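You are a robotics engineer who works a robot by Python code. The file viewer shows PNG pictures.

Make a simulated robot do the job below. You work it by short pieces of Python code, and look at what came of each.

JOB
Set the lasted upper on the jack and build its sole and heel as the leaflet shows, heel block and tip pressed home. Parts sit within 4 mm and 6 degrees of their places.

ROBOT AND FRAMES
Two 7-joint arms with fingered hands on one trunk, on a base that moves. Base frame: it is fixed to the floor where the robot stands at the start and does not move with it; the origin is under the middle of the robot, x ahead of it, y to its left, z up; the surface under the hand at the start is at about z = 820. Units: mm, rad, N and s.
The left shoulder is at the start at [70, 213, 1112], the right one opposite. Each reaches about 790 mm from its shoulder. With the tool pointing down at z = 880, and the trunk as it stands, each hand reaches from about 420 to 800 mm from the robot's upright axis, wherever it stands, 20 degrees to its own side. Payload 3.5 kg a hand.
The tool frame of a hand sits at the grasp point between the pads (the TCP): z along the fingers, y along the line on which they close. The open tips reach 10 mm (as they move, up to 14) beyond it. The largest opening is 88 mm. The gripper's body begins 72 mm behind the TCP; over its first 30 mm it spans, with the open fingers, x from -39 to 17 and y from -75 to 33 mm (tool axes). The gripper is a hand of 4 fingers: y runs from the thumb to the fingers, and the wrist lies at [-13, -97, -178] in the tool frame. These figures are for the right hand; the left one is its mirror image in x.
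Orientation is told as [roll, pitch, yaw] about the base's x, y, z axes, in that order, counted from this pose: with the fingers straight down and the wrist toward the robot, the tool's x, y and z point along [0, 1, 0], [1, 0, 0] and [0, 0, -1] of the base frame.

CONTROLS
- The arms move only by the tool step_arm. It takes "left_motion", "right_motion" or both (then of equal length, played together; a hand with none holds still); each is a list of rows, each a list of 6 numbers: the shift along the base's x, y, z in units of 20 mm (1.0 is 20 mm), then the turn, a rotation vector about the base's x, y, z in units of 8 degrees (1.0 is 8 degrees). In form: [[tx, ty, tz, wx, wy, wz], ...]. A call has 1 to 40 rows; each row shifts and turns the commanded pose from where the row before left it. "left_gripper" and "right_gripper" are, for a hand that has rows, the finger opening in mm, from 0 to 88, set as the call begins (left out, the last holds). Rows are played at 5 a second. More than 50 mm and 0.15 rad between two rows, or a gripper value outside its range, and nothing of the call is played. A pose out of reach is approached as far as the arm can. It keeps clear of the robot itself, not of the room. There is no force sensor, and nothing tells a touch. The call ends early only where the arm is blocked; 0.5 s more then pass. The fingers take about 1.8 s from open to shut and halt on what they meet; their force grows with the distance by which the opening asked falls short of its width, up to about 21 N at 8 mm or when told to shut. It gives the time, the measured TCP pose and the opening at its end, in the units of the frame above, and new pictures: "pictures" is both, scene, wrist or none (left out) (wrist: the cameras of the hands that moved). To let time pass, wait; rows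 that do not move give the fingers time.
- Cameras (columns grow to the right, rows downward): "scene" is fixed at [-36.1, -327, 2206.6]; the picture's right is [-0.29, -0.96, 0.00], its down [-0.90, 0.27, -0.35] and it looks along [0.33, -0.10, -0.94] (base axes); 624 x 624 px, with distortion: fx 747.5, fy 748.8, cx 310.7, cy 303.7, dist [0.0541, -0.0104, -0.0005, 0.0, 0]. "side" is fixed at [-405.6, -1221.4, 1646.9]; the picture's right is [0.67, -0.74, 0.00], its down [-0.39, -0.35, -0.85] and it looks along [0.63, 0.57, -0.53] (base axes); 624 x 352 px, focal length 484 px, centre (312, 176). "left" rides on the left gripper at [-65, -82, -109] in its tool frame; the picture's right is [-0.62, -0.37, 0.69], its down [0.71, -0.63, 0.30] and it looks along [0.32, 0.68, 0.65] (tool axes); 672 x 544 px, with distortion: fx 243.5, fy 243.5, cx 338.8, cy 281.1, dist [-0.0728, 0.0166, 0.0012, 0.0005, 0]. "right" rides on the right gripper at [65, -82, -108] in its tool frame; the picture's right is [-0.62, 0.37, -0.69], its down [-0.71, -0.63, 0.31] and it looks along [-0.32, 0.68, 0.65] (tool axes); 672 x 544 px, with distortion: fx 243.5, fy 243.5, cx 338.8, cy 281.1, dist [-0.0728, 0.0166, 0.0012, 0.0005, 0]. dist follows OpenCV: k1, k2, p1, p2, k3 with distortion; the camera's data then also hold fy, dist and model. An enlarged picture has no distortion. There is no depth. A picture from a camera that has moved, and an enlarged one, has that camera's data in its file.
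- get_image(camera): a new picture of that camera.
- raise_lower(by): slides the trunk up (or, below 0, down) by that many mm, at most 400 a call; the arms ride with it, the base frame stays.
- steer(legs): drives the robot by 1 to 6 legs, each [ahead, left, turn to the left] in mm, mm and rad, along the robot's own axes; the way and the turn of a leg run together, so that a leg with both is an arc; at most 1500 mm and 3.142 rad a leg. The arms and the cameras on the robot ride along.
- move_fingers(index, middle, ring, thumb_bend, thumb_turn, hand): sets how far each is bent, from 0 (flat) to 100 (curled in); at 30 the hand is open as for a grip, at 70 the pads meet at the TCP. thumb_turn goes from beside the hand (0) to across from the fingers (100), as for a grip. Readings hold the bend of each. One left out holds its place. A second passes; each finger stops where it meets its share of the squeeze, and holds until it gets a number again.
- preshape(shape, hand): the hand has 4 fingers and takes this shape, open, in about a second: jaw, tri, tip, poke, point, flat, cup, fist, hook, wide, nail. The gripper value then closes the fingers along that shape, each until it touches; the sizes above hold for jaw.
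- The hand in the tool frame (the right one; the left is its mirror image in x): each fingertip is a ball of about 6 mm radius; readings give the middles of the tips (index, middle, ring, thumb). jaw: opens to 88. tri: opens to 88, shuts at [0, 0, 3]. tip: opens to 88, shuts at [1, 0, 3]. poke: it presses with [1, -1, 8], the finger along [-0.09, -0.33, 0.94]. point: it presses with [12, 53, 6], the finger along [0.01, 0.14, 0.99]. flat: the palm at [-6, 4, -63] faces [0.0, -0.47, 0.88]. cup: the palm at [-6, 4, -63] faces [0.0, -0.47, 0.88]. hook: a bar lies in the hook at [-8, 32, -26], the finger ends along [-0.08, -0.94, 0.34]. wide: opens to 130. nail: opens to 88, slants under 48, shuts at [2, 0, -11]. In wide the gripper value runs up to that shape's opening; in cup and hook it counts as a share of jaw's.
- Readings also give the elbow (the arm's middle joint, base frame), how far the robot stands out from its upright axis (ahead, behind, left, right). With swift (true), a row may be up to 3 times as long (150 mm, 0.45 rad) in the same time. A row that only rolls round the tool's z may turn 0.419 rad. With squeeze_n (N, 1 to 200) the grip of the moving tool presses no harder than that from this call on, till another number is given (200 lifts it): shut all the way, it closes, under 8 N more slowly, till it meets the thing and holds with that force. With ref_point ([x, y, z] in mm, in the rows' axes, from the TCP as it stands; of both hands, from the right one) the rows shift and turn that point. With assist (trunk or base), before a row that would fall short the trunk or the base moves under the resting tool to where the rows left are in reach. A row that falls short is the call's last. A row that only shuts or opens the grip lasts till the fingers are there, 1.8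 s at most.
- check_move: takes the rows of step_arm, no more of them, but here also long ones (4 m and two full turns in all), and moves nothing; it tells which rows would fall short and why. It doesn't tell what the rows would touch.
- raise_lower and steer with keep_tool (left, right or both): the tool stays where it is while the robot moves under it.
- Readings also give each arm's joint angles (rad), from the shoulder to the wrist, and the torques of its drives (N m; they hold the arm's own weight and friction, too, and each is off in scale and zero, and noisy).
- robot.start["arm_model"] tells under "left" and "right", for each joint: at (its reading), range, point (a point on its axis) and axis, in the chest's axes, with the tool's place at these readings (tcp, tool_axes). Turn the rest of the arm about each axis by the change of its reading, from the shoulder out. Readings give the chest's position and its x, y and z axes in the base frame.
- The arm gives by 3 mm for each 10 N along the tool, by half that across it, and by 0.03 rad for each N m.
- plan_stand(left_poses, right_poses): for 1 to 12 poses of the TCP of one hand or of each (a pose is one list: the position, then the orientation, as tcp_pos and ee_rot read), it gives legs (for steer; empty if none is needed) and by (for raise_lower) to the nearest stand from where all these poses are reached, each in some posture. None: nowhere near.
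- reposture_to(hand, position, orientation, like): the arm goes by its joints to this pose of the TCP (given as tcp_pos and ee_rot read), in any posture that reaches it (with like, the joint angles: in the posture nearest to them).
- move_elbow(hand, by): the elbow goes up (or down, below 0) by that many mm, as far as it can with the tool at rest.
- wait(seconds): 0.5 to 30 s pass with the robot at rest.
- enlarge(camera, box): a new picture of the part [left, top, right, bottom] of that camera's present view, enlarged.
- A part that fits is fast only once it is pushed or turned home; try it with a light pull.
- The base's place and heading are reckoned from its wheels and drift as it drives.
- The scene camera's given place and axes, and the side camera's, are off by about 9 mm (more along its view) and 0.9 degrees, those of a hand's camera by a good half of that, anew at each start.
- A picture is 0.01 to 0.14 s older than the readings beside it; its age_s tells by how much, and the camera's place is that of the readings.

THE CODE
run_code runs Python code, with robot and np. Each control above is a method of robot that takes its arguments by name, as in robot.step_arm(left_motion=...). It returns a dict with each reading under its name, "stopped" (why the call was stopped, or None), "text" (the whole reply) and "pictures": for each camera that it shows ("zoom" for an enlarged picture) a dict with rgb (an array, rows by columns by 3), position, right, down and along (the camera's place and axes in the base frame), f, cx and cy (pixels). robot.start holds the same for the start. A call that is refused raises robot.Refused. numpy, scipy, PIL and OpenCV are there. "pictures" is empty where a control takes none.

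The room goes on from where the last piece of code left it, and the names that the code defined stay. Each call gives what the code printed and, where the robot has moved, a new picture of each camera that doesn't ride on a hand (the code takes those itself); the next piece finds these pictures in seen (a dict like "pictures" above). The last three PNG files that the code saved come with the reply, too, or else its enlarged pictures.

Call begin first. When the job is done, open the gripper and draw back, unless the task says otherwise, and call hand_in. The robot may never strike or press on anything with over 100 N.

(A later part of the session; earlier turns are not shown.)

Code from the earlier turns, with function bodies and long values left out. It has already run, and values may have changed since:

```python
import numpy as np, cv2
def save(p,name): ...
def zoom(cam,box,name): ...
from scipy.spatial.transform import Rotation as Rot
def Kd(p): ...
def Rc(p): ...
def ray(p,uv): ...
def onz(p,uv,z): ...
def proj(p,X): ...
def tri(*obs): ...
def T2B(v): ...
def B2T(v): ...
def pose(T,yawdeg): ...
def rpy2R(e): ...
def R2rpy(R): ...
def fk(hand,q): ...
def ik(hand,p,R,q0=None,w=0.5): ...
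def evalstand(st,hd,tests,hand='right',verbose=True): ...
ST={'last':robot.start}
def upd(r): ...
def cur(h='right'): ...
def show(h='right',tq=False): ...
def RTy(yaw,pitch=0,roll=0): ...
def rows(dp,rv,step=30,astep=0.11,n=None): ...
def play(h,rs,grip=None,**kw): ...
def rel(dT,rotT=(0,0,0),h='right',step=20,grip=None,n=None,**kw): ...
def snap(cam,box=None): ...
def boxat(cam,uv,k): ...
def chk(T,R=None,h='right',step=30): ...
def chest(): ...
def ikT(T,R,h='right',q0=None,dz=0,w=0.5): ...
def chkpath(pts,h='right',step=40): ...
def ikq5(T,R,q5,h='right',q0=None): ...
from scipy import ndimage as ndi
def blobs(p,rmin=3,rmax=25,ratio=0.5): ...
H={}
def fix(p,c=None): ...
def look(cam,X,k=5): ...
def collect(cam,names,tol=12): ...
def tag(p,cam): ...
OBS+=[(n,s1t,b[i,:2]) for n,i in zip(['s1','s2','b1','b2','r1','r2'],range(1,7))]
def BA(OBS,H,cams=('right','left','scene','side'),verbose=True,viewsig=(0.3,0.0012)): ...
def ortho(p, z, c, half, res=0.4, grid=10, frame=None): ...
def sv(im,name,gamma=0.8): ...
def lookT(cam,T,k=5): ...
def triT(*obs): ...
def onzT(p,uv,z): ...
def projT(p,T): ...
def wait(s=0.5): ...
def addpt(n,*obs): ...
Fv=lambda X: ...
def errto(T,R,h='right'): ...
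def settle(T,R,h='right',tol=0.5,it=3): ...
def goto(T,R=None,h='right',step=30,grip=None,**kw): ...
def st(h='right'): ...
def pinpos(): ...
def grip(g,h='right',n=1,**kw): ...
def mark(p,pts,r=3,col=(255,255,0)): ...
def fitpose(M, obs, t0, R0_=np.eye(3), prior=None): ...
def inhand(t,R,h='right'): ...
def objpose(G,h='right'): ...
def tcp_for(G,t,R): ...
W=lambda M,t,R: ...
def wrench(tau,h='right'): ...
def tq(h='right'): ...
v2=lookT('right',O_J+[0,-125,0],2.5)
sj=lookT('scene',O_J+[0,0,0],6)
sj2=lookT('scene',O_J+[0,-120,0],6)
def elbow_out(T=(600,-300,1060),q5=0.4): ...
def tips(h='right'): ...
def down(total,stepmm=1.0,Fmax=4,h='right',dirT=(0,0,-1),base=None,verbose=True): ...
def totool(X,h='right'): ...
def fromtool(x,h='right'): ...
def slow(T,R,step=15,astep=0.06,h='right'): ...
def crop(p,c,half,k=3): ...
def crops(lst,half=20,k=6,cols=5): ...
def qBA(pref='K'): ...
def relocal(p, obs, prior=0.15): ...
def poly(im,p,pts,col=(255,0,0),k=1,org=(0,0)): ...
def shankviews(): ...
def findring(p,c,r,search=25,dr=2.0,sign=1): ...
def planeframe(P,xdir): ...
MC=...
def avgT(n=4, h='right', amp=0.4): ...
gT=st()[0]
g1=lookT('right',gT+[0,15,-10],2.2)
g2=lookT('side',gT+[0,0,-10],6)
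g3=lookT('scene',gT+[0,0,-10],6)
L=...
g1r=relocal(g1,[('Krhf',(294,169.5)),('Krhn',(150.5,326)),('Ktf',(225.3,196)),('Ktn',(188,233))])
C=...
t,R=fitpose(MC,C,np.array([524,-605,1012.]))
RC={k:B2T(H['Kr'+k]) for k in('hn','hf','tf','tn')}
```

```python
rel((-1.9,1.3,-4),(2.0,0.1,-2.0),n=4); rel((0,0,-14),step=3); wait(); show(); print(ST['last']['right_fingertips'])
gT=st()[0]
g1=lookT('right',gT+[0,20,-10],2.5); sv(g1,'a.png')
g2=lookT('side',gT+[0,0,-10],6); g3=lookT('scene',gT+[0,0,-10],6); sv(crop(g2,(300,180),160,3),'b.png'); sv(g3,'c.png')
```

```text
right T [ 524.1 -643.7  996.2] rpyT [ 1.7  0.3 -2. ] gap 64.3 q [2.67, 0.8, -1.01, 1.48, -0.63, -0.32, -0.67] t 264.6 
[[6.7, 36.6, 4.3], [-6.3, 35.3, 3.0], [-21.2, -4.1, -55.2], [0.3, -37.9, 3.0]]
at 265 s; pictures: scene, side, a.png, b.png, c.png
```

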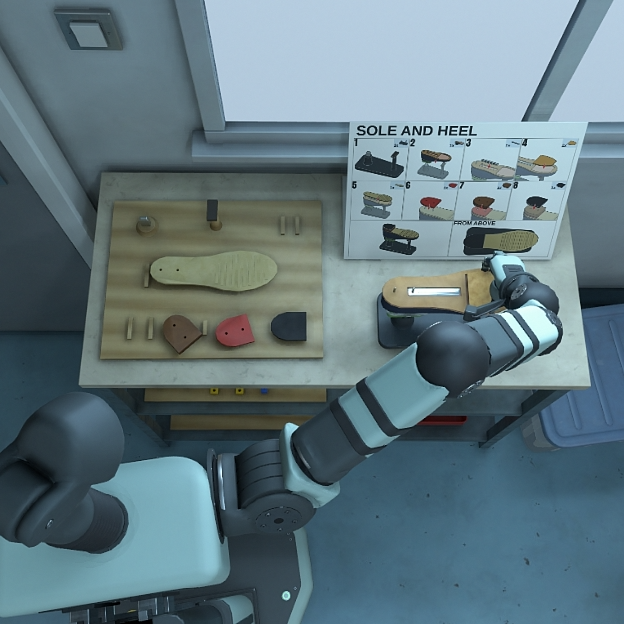

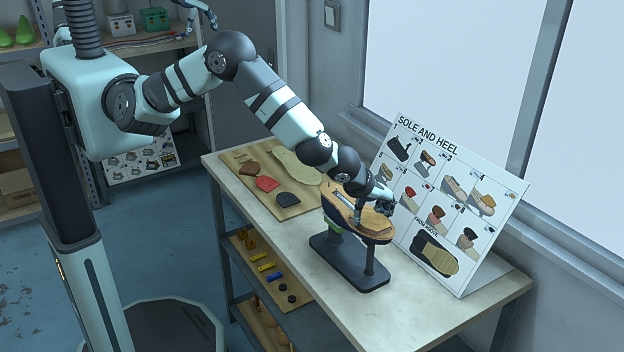

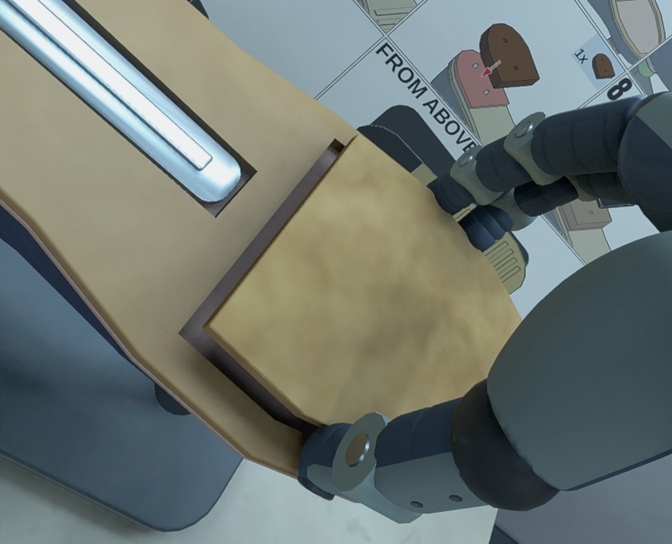

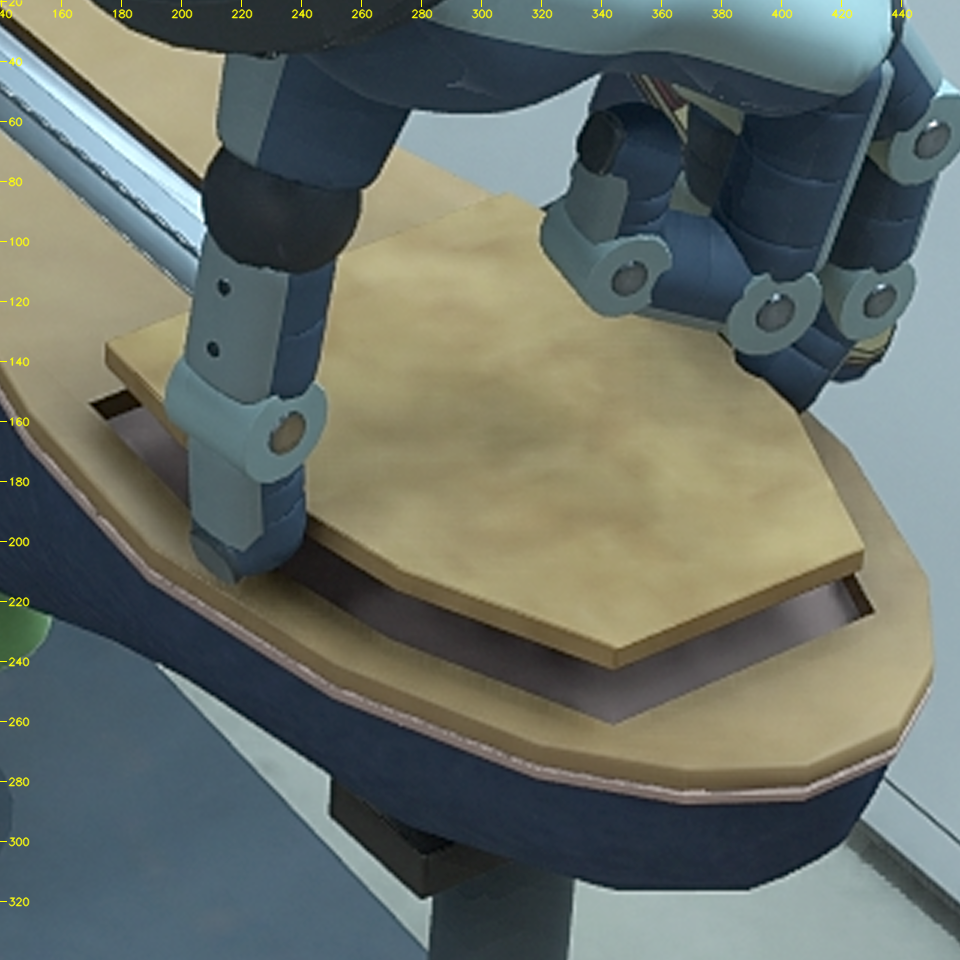

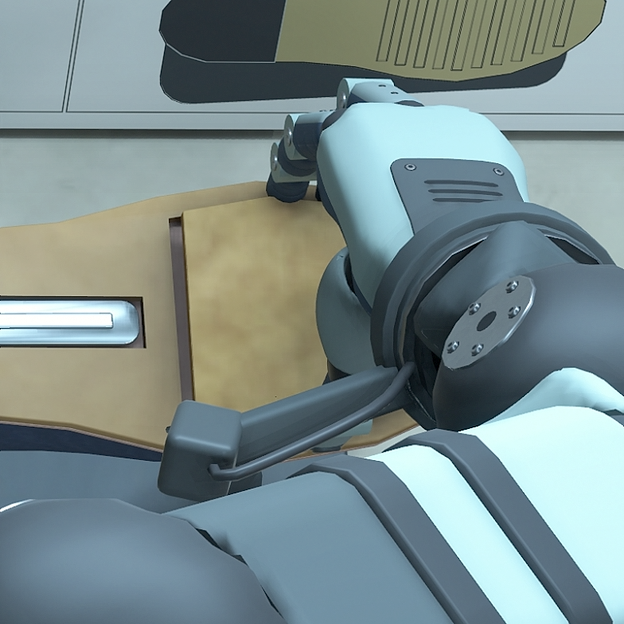

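```python
g1r=relocal(g1,[('Krhf',(335.5,139)),('Krhn',(178,334)),('Ktf',(257,171)),('Ktn',(215.5,216.5))])
g2r=relocal(g2,[('Krhn',(169,154)),('Krtn',(344,260.5)),('Krtf',(431,224))])
C=[('hn',g1r,(209,326)),('hn',g2r,(174.7,135)),('hf',g1r,(360,134)),('hf',g2r,(306.5,84)),('hf',g3,(183,211.5)),('tf',g2r,(427,202.5)),('tn',g2r,(345,235.5))]
t,R=fitpose(MC,C,np.array([524,-605,995.]))
for k in RC: print(k,R@MC[k]+t-RC[k])
print('diff',np.mean([R@MC[k]+t-RC[k] for k in RC],0))
```

```text
relocal right [ 0.8 -0.5 -0.4]
relocal side [ 0.1 -0.2 -0.1]
pose [ 521.1 -604.6  994.8] rpy [-0.28, -0.17, -1.14] res [0.03, 0.26, 0.07, 0.72, 0.23, 0.19, 0.34]
hn [ 0.9 -1.7  9.9]
hf [-2.1 -2.3 10.2]
tf [-2.8  0.5 11. ]
tn [ 0.7  0.8 10.5]
diff [-0.8 -0.7 10.4]
at 265 s; pictures: none, as the robot has not moved
```

```python
rel((0.7,0.7,0),(0.2,0.1,0.5))
down(5,1.0,2.0)
rel((0,0,0.7)); grip(76); grip(84); rel((0,0,35),step=8); wait(); show()
g1=lookT('right',(523,-640,985),2.5); sv(g1,'a.png')
g2=lookT('side',(523,-640,985),6); sv(crop(g2,(300,180),160,3),'b.png')
```

```text
0 [ 524.9 -641.2  996.7] exp 995.7 F [-0.5  0.4  0.7]
1 [ 526.2 -640.2  994.4] exp 994.7 F [-1.   0.8  1.3]
2 [ 526.3 -640.2  994.1] exp 993.7 F [ 0.5 -0.3  1.7]
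3 [ 525.4 -642.1  992.7] exp 992.7 F [ 1.1 -0.7  3.6]
gap 74.8 tips [[6.9, 43.1, 3.6], [-8.0, 41.5, 3.1], [-21.2, -4.1, -55.2], [-0.7, -44.3, 3.1]] bend [36.0, 37.0, 100.0, 36.0, 98.0]
gap 79.9 tips [[7.2, 47.7, 2.3], [-7.5, 47.8, 3.6], [-21.6, -7.0, -47.3], [-0.1, -48.0, 1.7]] bend [31.0, 32.0, 95.0, 35.0, 98.0]
right T [ 524.6 -643.4 1029.5] rpyT [ 1.9  0.4 -1.5] gap 79.9 q [2.73, 0.75, -1.05, 1.48, -0.64, -0.4, -0.63] t 276.5
at 277 s; pictures: scene, side, a.png, b.png
```

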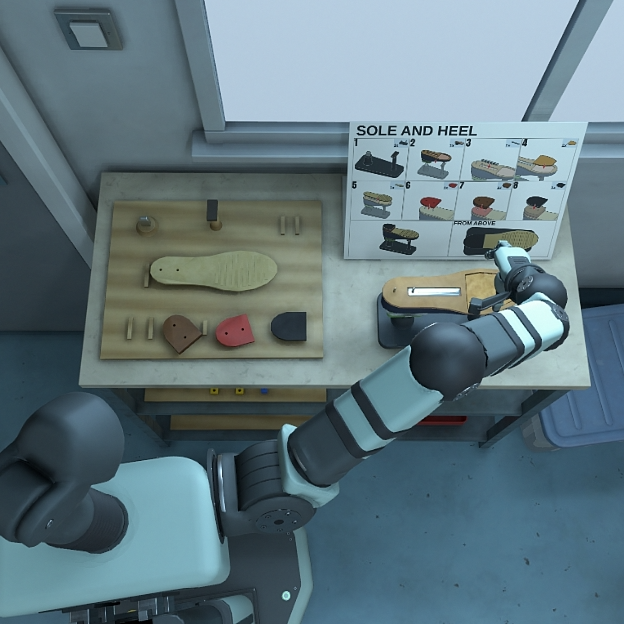

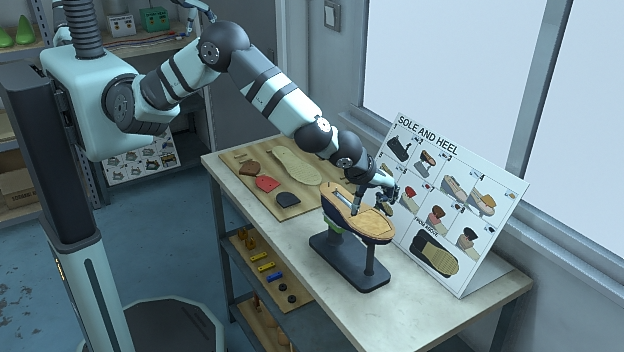

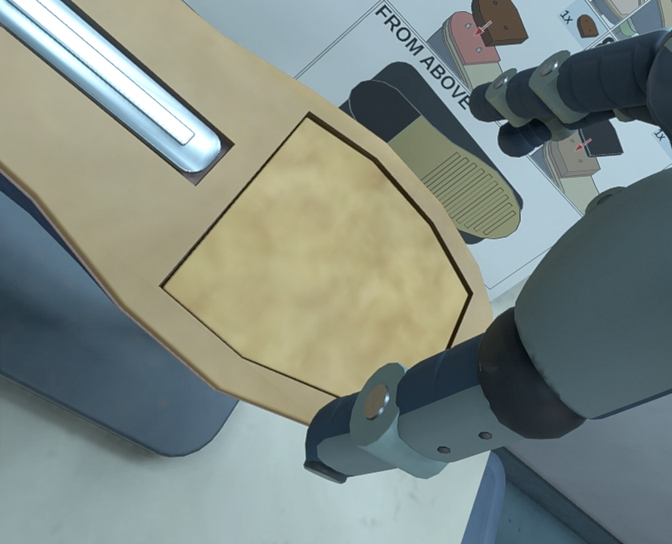

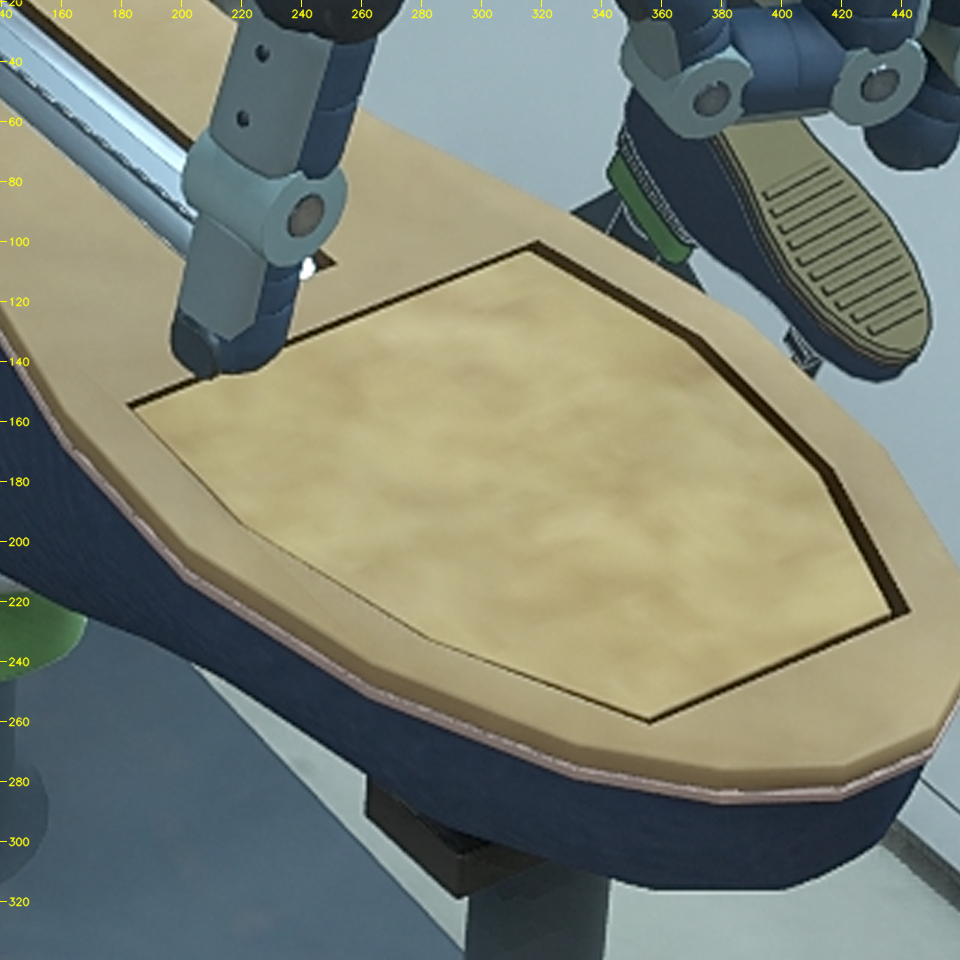

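```python
rel((0,0,25))
goto((530,-420,1060),RTy(0))
upd(robot.preshape(shape='jaw',hand='right'))
elbow_out()
goto((590,-270,960),RTy(10)); wait(); show()
o1=lookT('right',(622,-130,843),2.0); sv(o1,'a.png')
goto((540,-200,900),RTy(20,pitch=-12)); wait(); show()
o2=lookT('right',(622,-120,843),2.2); sv(o2,'b.png')
o3=lookT('side',(622,-140,843),5); sv(o3,'c.png')
```

```text
right T [ 601.4 -299.6 1059.6] rpyT [0.  0.2 4.9] gap 82.2 q [2.77, 0.55, 0.11, 2.07, 0.41, 0.01, -0.39] t 284.6 
right T [ 588.9 -269.7  959.3] rpyT [-0.1  0.1 10. ] gap 82.2 q [2.47, 0.56, 0.14, 2.11, 0.26, 0.3, -0.46] t 286.5 
right T [ 539.7 -200.5  902.7] rpyT [  0.2 -12.4  19.8] gap 82.2 q [2.14, 0.64, 0.22, 2.3, -0.12, 0.85, -0.89] t 288.2
at 288 s; pictures: scene, side, a.png, b.png, c.png
```

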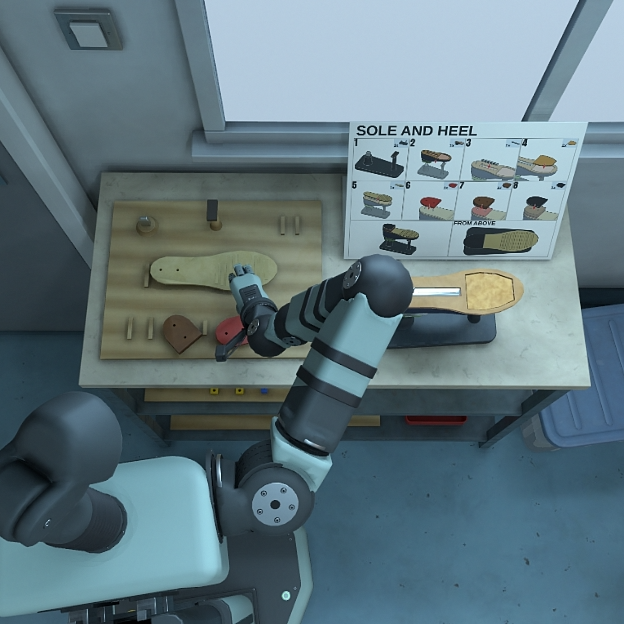

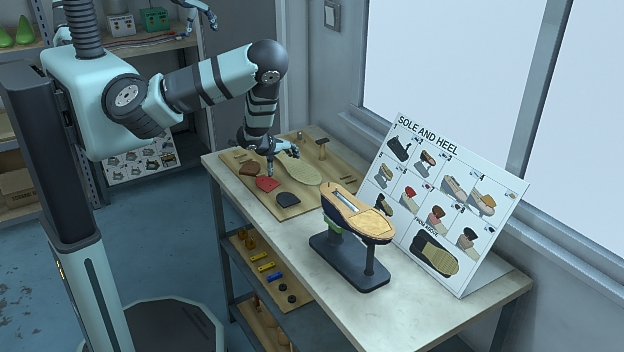

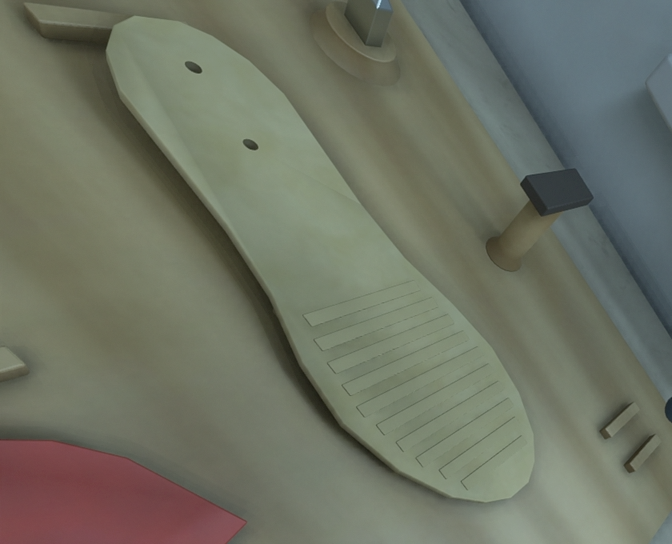

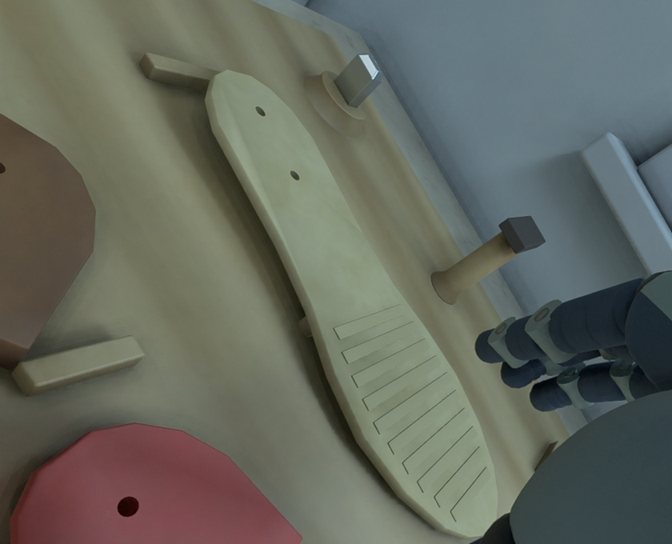

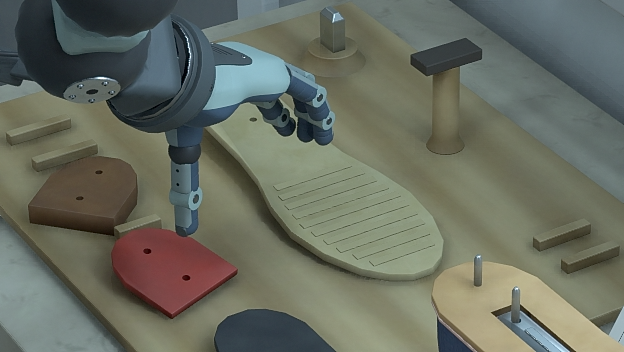

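```python
SP={}
for n,o in {'h1':[(o1,(193.5,67)),(o2,(260.5,111))],'h2':[(o1,(250.5,144.5)),(o2,(294.5,175))],'t0n':[(o1,(303,316)),(o2,(333,327)),(o3,(273,184))],'t9n':[(o1,(462,485)),(o2,(451,516)),(o3,(368,259))],'t9f':[(o1,(520,435)),(o2,(484,467)),(o3,(429,234))]}.items():
    SP[n],r_=triT(*o); print(n,SP[n],r_)
S1,S2=B2T(H['s1']),B2T(H['s2']); print(S1,S2)
Rs=Rot.from_euler('xyz',[3.9,0,0.0],degrees=True).as_matrix()
for n in SP: print(n,Rs.T@(SP[n]-S2))
im=ortho(fix(o1),0,(0,-70),(55,140),0.3,frame=(S2,Rs)); im2=ortho(fix(o2),0,(0,-70),(55,140),0.3,frame=(S2,Rs))
sv(np.vstack([im,im2]),'a.png')
```

```text
h1 [620.  -33.7 851.4] [0.2, 0.2]
h2 [620.2 -66.3 849. ] [0.1, 0.1]
t0n [ 592.7 -140.4  845.5] [0.7, 0.6, 0.7]
t9n [ 602.3 -239.9  839.9] [0.5, 1.0, 0.9]
t9f [ 647.4 -237.5  839.5] [0.7, 1.8, 2.3]
[621.5 -31.8 850.3] [621.4 -64.7 848.2]
h1 [-1.4 31.2  1.1]
h2 [-1.3 -1.5  0.9]
t0n [-28.8 -75.6   2.4]
t9n [ -19.2 -175.4    3.6]
t9f [  26.  -172.9    3.1]
at 288 s; pictures: a.png
```

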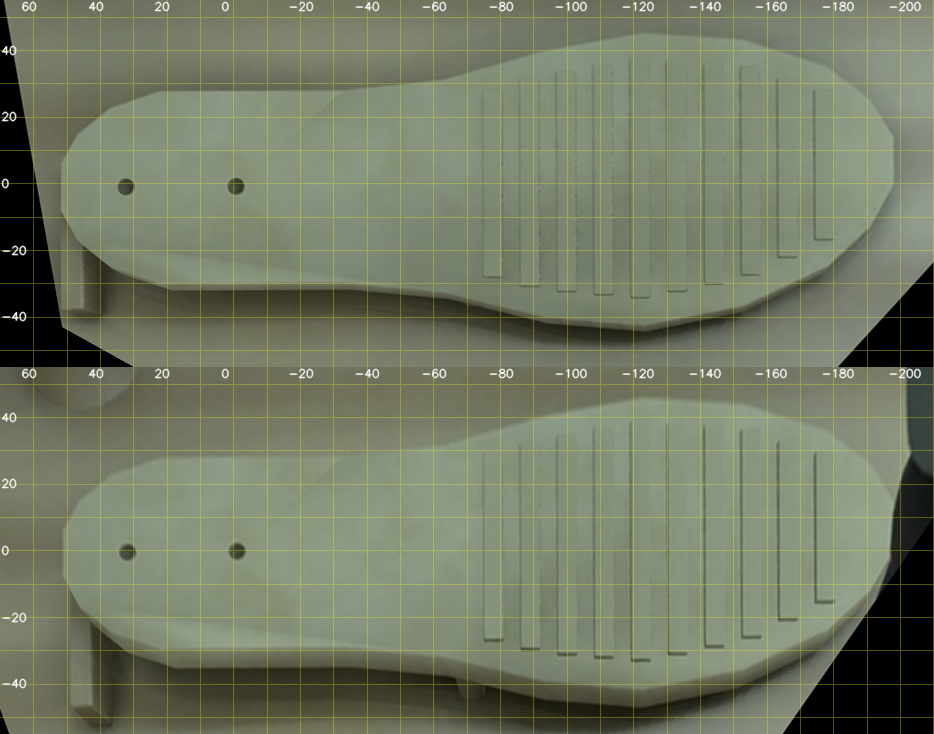

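```python
Rs=Rot.from_euler('xyz',[3.4,0,0.0],degrees=True).as_matrix(); Os=np.array([621.2,-65.0,848.4])
gp=Os+Rs@[0.5,-60,-2.8]; Rg=RTy(0,roll=8.0); tcpS=gp+Rot.from_euler('x',8,degrees=True).apply([0,0,2.3]); print(gp,tcpS)
goto((600,-170,920),RTy(10))
goto(tcpS+[0,0,35],Rg); wait(); show()
def holes(cam,pts,k=5,rad=2.6,tol=8):
    out=[]
    z=lookT(cam,np.mean(pts,0),k)
    for X in pts:
        u=projT(z,X)[0]; d=(T2B(X)-z['position'])@z['along']; r=rad*z['f']/d
        b=blobs(z,rmin=r*0.45,rmax=r*1.7)
        if len(b)==0: out.append(None); continue
        dd=np.linalg.norm(b[:,:2]-u,axis=1)*d/z['f']; i=dd.argmin()
        out.append(b[i,:2] if dd[i]<tol else None)
    return z,out
z,uv=holes('right',[S1,S2],4); print(uv,[onzT(z,u,X[2]) for u,X in zip(uv,(S1,S2)) if u is not None])
sv(z,'a.png'); print(tips())
```

```text
[ 621.7 -124.7  842. ] [ 621.7 -125.   844.3]
right T [ 621.4 -126.1  879.7] rpyT [ 8.   0.1 -0. ] gap 82.2 q [2.01, 0.25, 0.51, 1.81, 0.46, 0.43, 0.04] t 291.0 
[array([269. , 199.3]), array([437.4, 345.3])] [array([622.1, -32. , 850.3]), array([622.2, -65. , 848.2])]
[[ 669.4 -120.6  877.1]
 [ 671.5 -135.7  875.4]
 [ 670.9 -149.1  876.4]
 [ 571.3 -126.9  878.5]]
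at 291 s; pictures: scene, side, a.png
```

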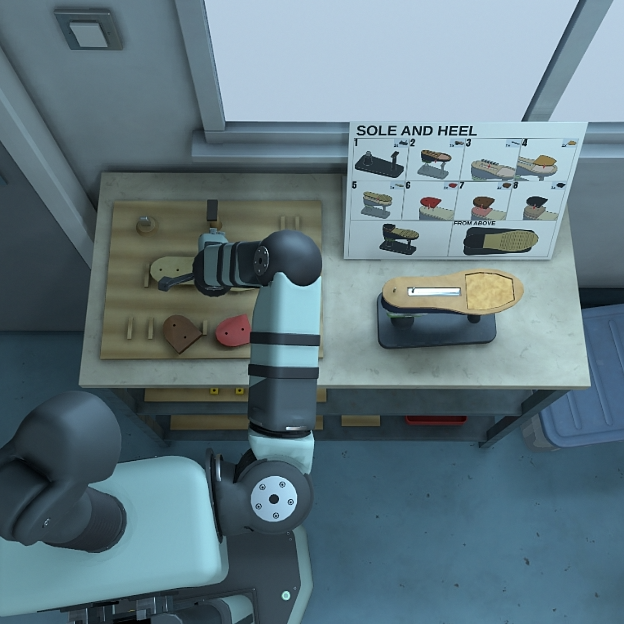

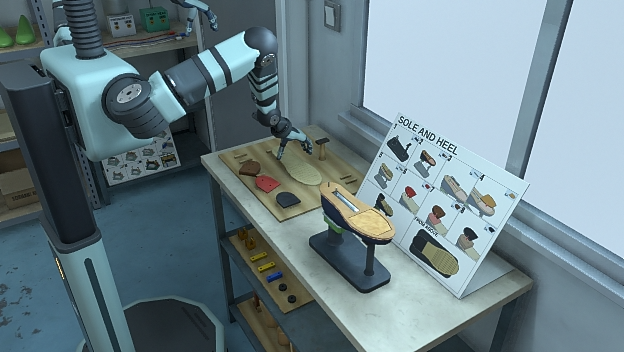

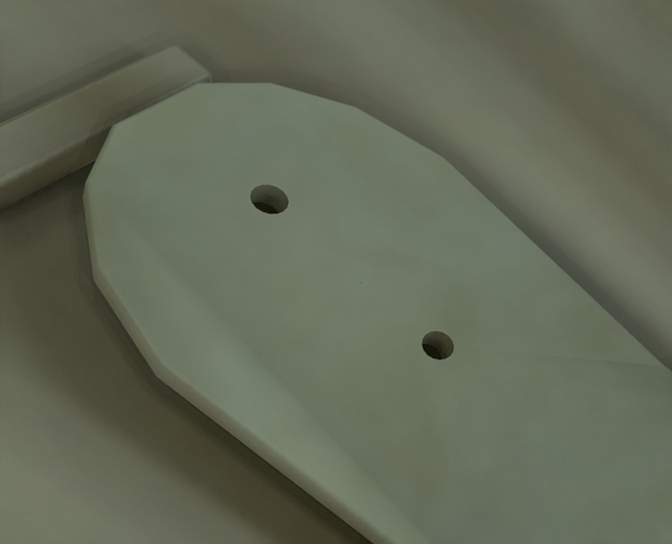

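```python
rel((1.0,0.8,-25),step=8); rel((0,0,-9),step=3); a=avgT(); print(a); rel((0,0,844.2-a[2]))
grip(0,squeeze_n=12); show(); print(tips())
z,uv=holes('right',[S1,S2],4); print([onzT(z,u,X[2]) for u,X in zip(uv,(S1,S2)) if u is not None])
q0=fix(snap('right'))
rel((0,0,20),step=4); wait(); show(tq=True); print(ST['last']['right_fingertips'])
q1=fix(snap('right')); sv(np.dstack([q0['rgb'][...,1],q1['rgb'][...,1],q1['rgb'][...,1]]),'a.png')
sv(lookT('side',(622,-140,860),5),'b.png')
```

```text
[ 624.  -126.5  845.5]
gap 65.3 tips [[5.0, 38.3, 5.5], [-9.5, 37.6, 3.5], [-23.2, 41.3, 0.8], [1.9, -35.2, 2.7]] bend [39.0, 41.0, 38.0, 43.0, 98.0]
right T [ 624.1 -126.   843.7] rpyT [ 7.9  0.  -0. ] gap 65.3 q [1.9, 0.22, 0.49, 1.74, 0.41, 0.46, 0.02] t 296.6 
[[ 662.4 -120.4  838.9]
 [ 661.7 -135.   838.9]
 [ 665.4 -148.9  839.7]
 [ 588.9 -123.8  841.3]]
[array([630.1, -66.2, 848.2])]
right T [ 625.4 -125.4  863.8] rpyT [ 8.   0.2 -0. ] gap 61.8 q [1.96, 0.23, 0.5, 1.77, 0.44, 0.44, 0.04] t 298.5 tq [15.38, 0.27, 3.05, -2.34, -0.17, 0.5, -0.01]
[[5.0, 38.3, 5.5], [-9.7, 38.9, 3.1], [-23.2, 41.3, 0.8], [1.1, -36.0, 1.9]]
at 299 s; pictures: scene, side, a.png, b.png
```

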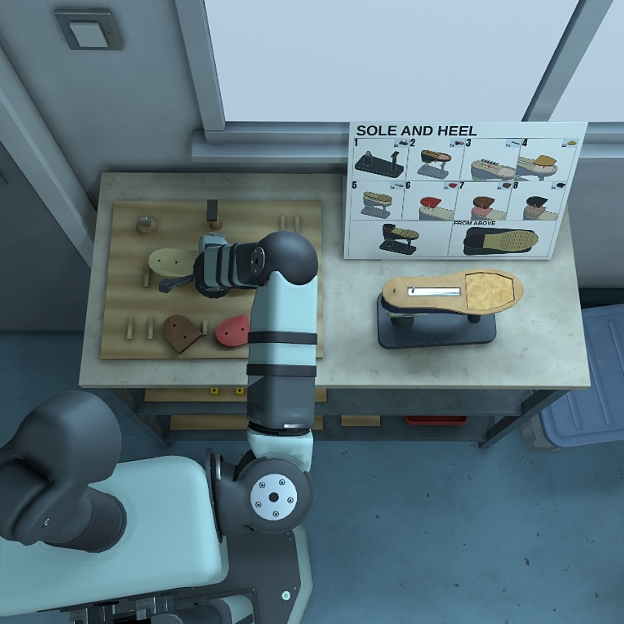

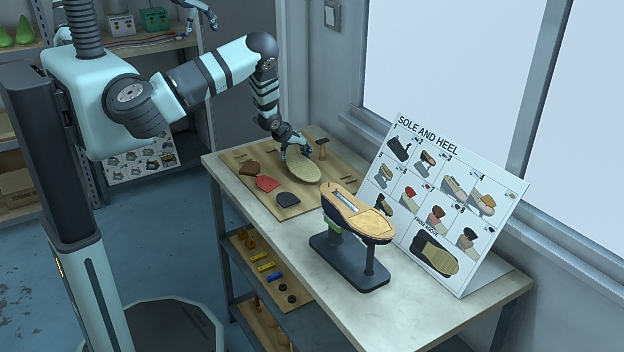

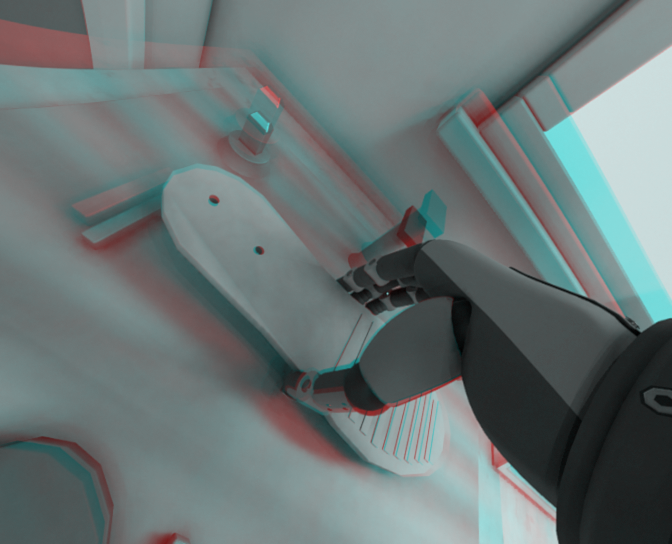

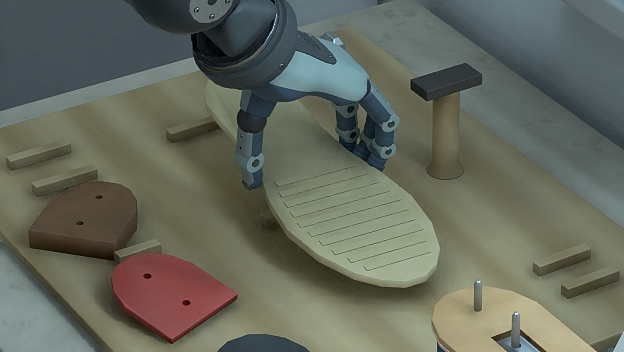

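```python
Rg=RTy(4,roll=4.5)
slow((600,-170,960),Rg,step=15); slow((570,-260,1040),Rg,step=15); slow((530,-420,1040),Rg,step=15); slow((522,-567,1028),Rg,step=15); wait(); show(); print(ST['last']['right_fingertips'])
q2=fix(snap('right')); sv(np.dstack([q1['rgb'][...,1],q2['rgb'][...,1],q2['rgb'][...,1]]),'a.png')
w1=lookT('right',(522,-490,1020),3.5); w2=lookT('scene',(522,-500,1020),6); w3=lookT('side',(522,-590,1010),4.5); w4=lookT('right',(522,-640,1025),3.5)
sv(np.hstack([w1['rgb'],w4['rgb']]),'b.png'); sv(np.vstack([w3['rgb'],w2['rgb'][150:500]]),'c.png')
```

```text
right T [ 522.8 -565.6 1026.5] rpyT [ 4.6 -0.1  4.2] gap 64.6 q [2.38, 1.8, 1.21, 1.61, 1.37, 0.02, -1.65] t 309.4 
[[5.1, 37.7, 5.1], [-9.8, 37.1, 3.7], [-23.9, 39.7, 0.0], [1.5, -35.2, 3.1]]
at 309 s; pictures: scene, side, a.png, b.png, c.png
```

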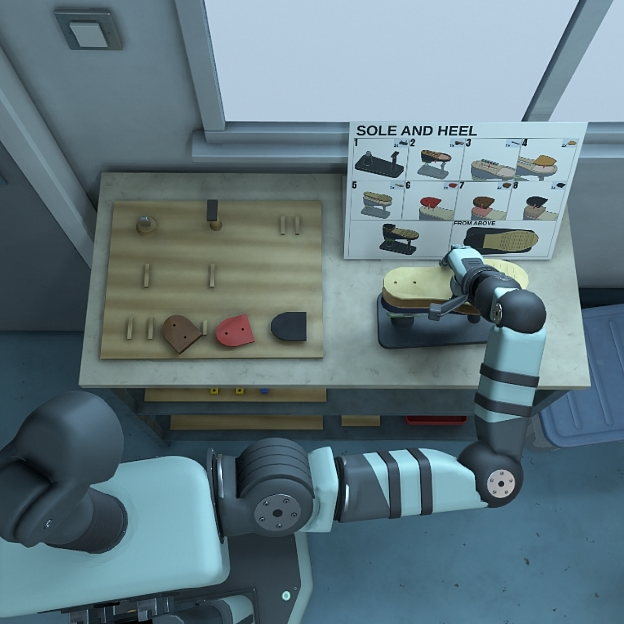

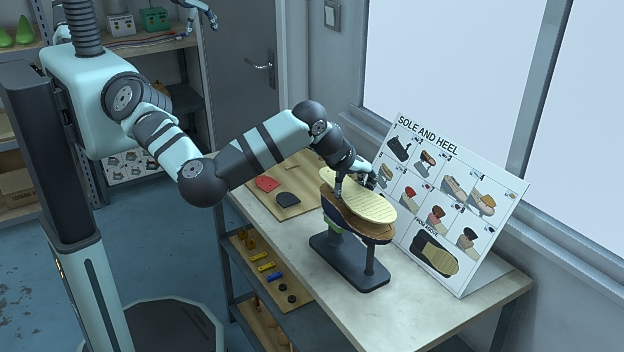

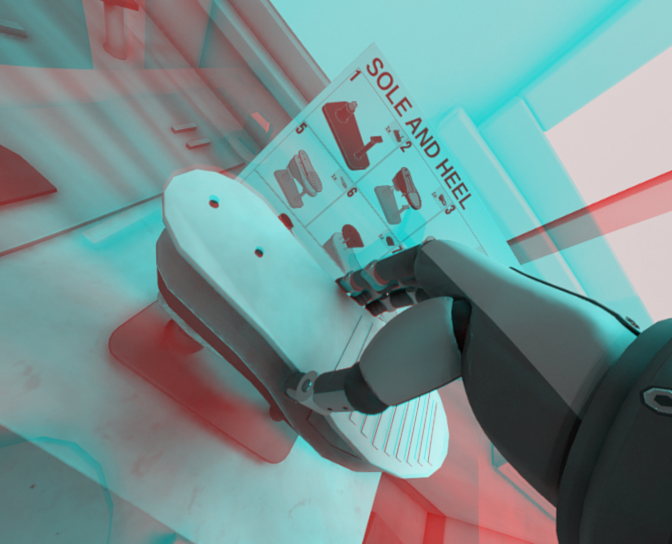

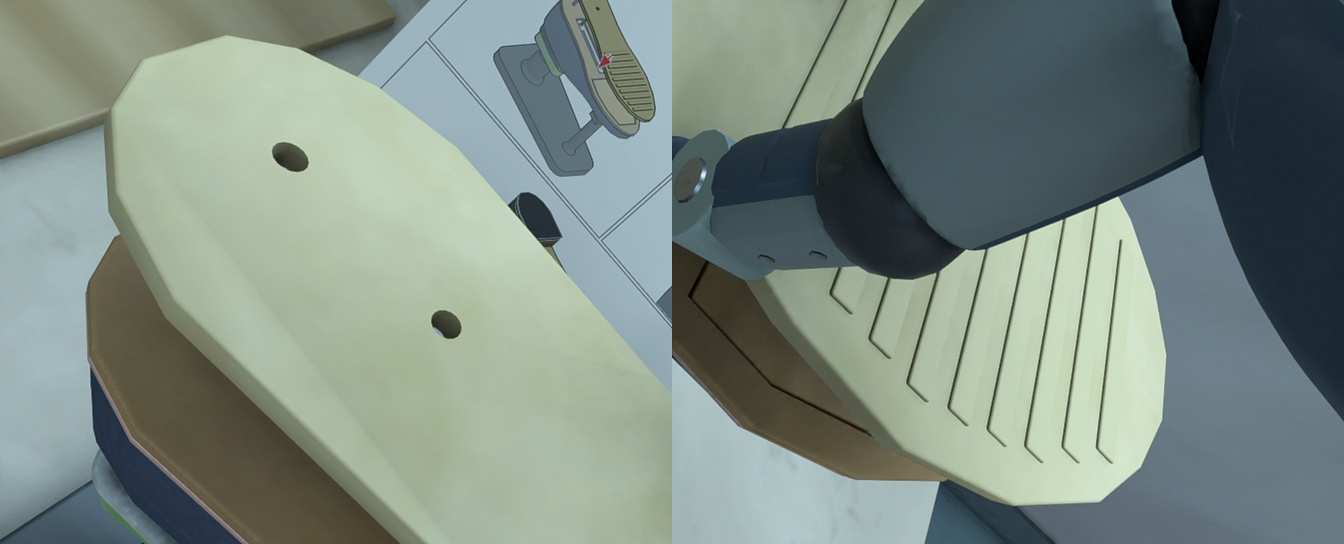

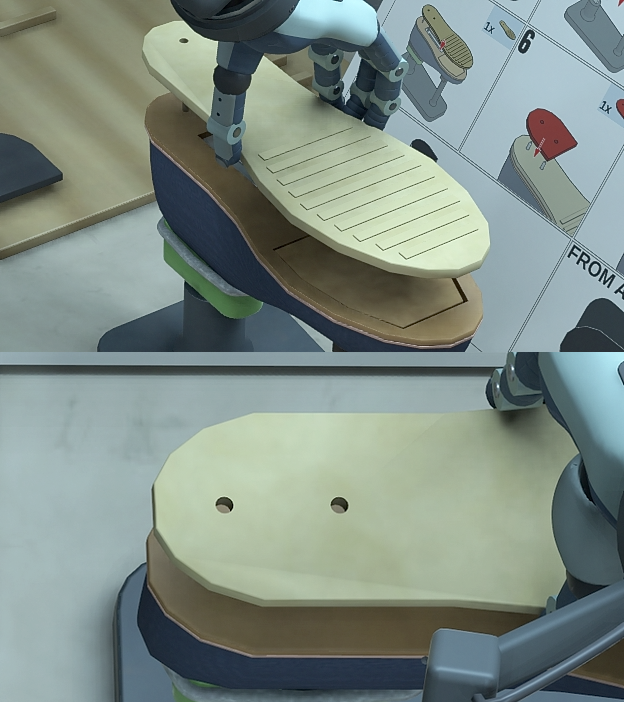

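```python
def ellfit(p,c,r,n=48,sign=1):
    # fit the rim of a dark hole: strongest dark-to-light step on rays
    g=cv2.GaussianBlur(p['rgb'].astype(np.float32).mean(2),(0,0),0.7); c=np.array(c,float)
    for it in range(2):
        an=np.linspace(0,2*np.pi,n,endpoint=False); rr=np.arange(r*0.45,r*1.6,0.25)
        I=ndi.map_coordinates(g,[c[1]+np.outer(np.sin(an),rr),c[0]+np.outer(np.cos(an),rr)],order=1)
        D=sign*np.gradient(I,axis=1)*np.linspace(0.8,1.2,len(rr)); k=D.argmax(1)
        P=np.c_[c[0]+np.cos(an)*rr[k],c[1]+np.sin(an)*rr[k]].astype(np.float32); keep=np.ones(n,bool)
        for j in range(4):
            (x,y),(a,b),ang=cv2.fitEllipse(P[keep]); t=np.radians(ang)
            Q=(P-[x,y])@np.array([[np.cos(t),-np.sin(t)],[np.sin(t),np.cos(t)]]); e=np.abs(np.hypot(Q[:,0]/(a/2),Q[:,1]/(b/2))-1)
            keep=e<=max(np.percentile(e,75),0.02)
        c=np.array([x,y])
    return c,(round(a,1),round(b,1))
A1,A2=ellfit(w1,(290,157),16),ellfit(w1,(446,324),15); B1,B2=ellfit(w2,(224,303),8.5),ellfit(w2,(339.5,303),8.5); print(A1,A2,B1,B2)
print('h1',triT((w1,A1[0]),(w2,B1[0]),(w3,(184,41))),triT((w2,B1[0]),(w3,(184,41))),triT((w1,A1[0]),(w3,(184,41))))
print('h2',triT((w1,A2[0]),(w2,B2[0])))
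print('t9n',triT((w4,(425,447)),(w3,(401,256))),'t9f',triT((w4,(449,240)),(w3,(473,226))))
sv(crops([(w1,A1[0]),(w1,A2[0]),(w2,B1[0]),(w2,B2[0]),(w3,(184,41)),(w4,(425,447)),(w3,(401,256)),(w4,(449,240)),(w3,(473,226)),(w4,(17,297))]),'a.png')
```

```text
(array([289.9, 156.5]), (25.2, 39.6)) (array([445.8, 324. ]), (25.2, 33.1)) (array([224. , 302.7]), (16.7, 17.8)) (array([339. , 302.7]), (16.5, 17.8))
h1 (array([ 521.9, -472.7, 1029.5]), [0.8, 0.4, 0.5]) (array([ 521.7, -472.7, 1029.1]), [0.0, 0.0]) (array([ 522.6, -472.2, 1028.9]), [0.6, 0.6])
h2 (array([ 520.8, -505.4, 1031.5]), [0.3, 0.3])
t9n (array([ 507. , -679.6, 1024.1]), [0.8, 0.8]) t9f (array([ 551.4, -679.3, 1023.7]), [0.8, 0.8])
at 309 s; pictures: a.png
```

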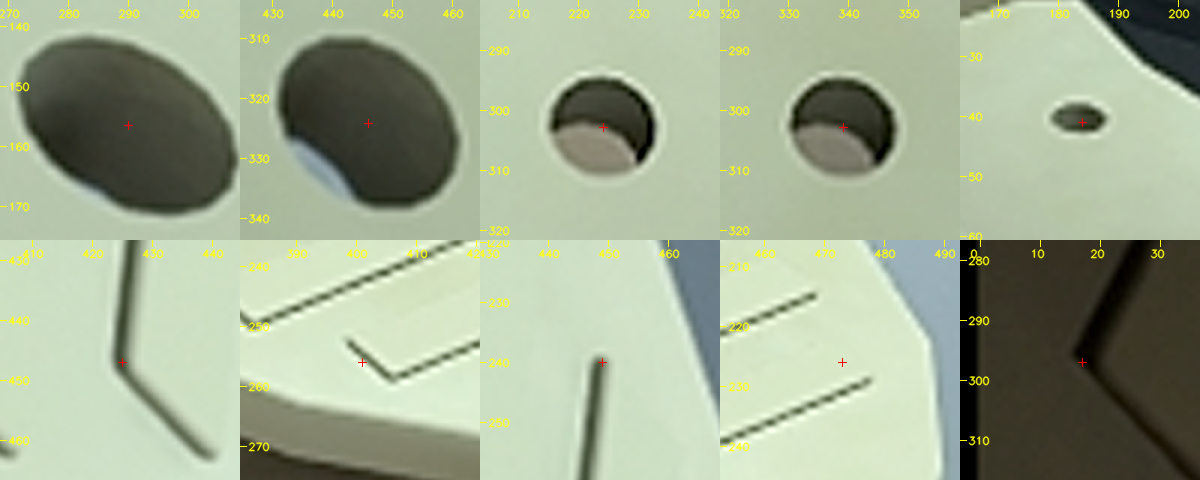

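```python
h1T,_=triT((w2,B1[0]),(w3,(183.3,40.3))); print(h1T)
w4r=relocal(w4,[('Krhn',(15.7,295.5))]); w1r=relocal(w1,[(h1T,A1[0])])
MSo={'h1':np.array([0,32.9,0]),'h2':np.zeros(3)}
for n,o in {'t9n':[(o1,(462,485)),(o2,(451,516))],'t9f':[(o1,(520,435)),(o2,(484,467))]}.items():
    X,_=triT(*o); MSo[n]=Rs.T@(X-SP['h2']); print(n,MSo[n])
print(triT((w4r,(424.3,447.5)),(w3,(398.5,252.3))),triT((w4r,(440,462.5)),(w3,(406,259))))
MSo['t9n'][2]=MSo['t9f'][2]=0.7
t,R=fitpose(MSo,[('h1',w1r,A1[0]),('h2',w1r,A2[0]),('h1',w2,B1[0]),('h2',w2,B2[0]),('h1',w3,(183.3,40.3)),('t9n',w4r,(424.3,447.5)),('t9f',w4r,(448.5,239.5)),('t9n',w3,(398.5,252.3))],np.array([522,-505,1029.]))
P1,P2=B2T(H['Kp1']),B2T(H['Kp2']); print(P1,P2,onzT(w2,B1[0],1029.3),onzT(w2,B2[0],1028.7))
print('pins by scene',onzT(sj,(209.7,286.2),1002.1),onzT(sj,(322.5,286.7),1002.1))
```

```text
[ 521.4 -472.6 1029.6]
relocal right [-1.3  0.1 -0.5]
relocal right [-0.9  0.  -0.7]
t9n [ -16.6 -174.7   -1.3]
t9f [  28.6 -172.3   -2.4]
(array([ 505.7, -678.1, 1025.1]), [0.1, 0.1]) (array([ 505.7, -683.8, 1024.9]), [0.1, 0.1])
pose [ 522.  -505.3 1028.1] rpy [1.49, -0.39, -0.01] res [0.11, 0.1, 0.47, 0.43, 0.52, 0.83, 0.78, 1.91]
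[ 522.2 -475.  1002.3] [ 522.  -507.9 1002.1] [ 521.6 -472.7 1029.3] [ 521.7 -505.6 1028.7]
pins by scene [ 522.5 -475.1 1002.1] [ 522.2 -507.9 1002.1]
at 309 s; pictures: none, as the robot has not moved
```

```python
def relref(dT,rotT,refT,h='right',**kw):
    p=st(h)[0]; Rr=Rot.from_rotvec(np.radians(rotT)).as_matrix(); refT=np.array(refT,float)
    return rel(np.array(dT)+Rr@(p-refT)-(p-refT),rotT,h=h,**kw)
PS1,PS2=np.array([522.5,-475.1,1002.1]),np.array([522.2,-507.9,1002.1])
HSB=boxat('scene',projT(snap('scene'),(522,-500,1005))[0],6); HDB=boxat('side',projT(snap('side'),(522,-510,1000))[0],6)
def sceneholes(z,guess=None):
    e=fix(snap('scene',HSB)); out=[]
    for P in ((PS1,PS2) if guess is None else guess):
        u=projT(e,[P[0],P[1],z])[0]; c,sc=findring(e,u,8.6,search=22); c2,ab=ellfit(e,c,8.6)
        if np.linalg.norm(c2-c)<1.5: c=c2
        out.append((c,sc,onzT(e,c,z)))
    return e,out
def holeerr(out):
    e1,e2=PS1-out[0][2],PS2-out[1][2]; d=(e1+e2)[:2]/2; yaw=-np.degrees((e1[0]-e2[0])/32.9)
    print('err1',e1[:2].round(2).tolist(),'err2',e2[:2].round(2).tolist(),'yaw',round(yaw,2),'score',round(out[0][1]),round(out[1][1])); return d,yaw
relref((0.7,-2.35,-4),(-1.6,0,-0.6),(521.65,-489.2,1029),n=4); rel((0,0,-15),step=3); wait(); show()
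e,out=sceneholes(1010); holeerr(out)
d=fix(snap('side',HDB)); u=projT(d,out[0][2])[0]; b=blobs(d,rmin=1.5,rmax=9); b=b[np.linalg.norm(b[:,:2]-u,axis=1).argmin()]; print(triT((e,out[0][0]),(d,b[:2])))
sv(crop(mark(e,[PS1,PS2],1),(280,312),140,3),'a.png'); sv(crop(d,(300,180),170,3),'b.png')
```

```text
right T [ 522.3 -567.6 1010.3] rpyT [3.  0.1 3.7] gap 64.6 q [2.24, 1.8, 1.28, 1.64, 1.3, 0.03, -1.64] t 312.4 
err1 [-0.25, -0.73] err2 [-0.67, -0.57] yaw -0.73 score 80 80
(array([ 522.2, -474.2, 1011.2]), [0.1, 0.1])
at 312 s; pictures: scene, side, a.png, b.png
```

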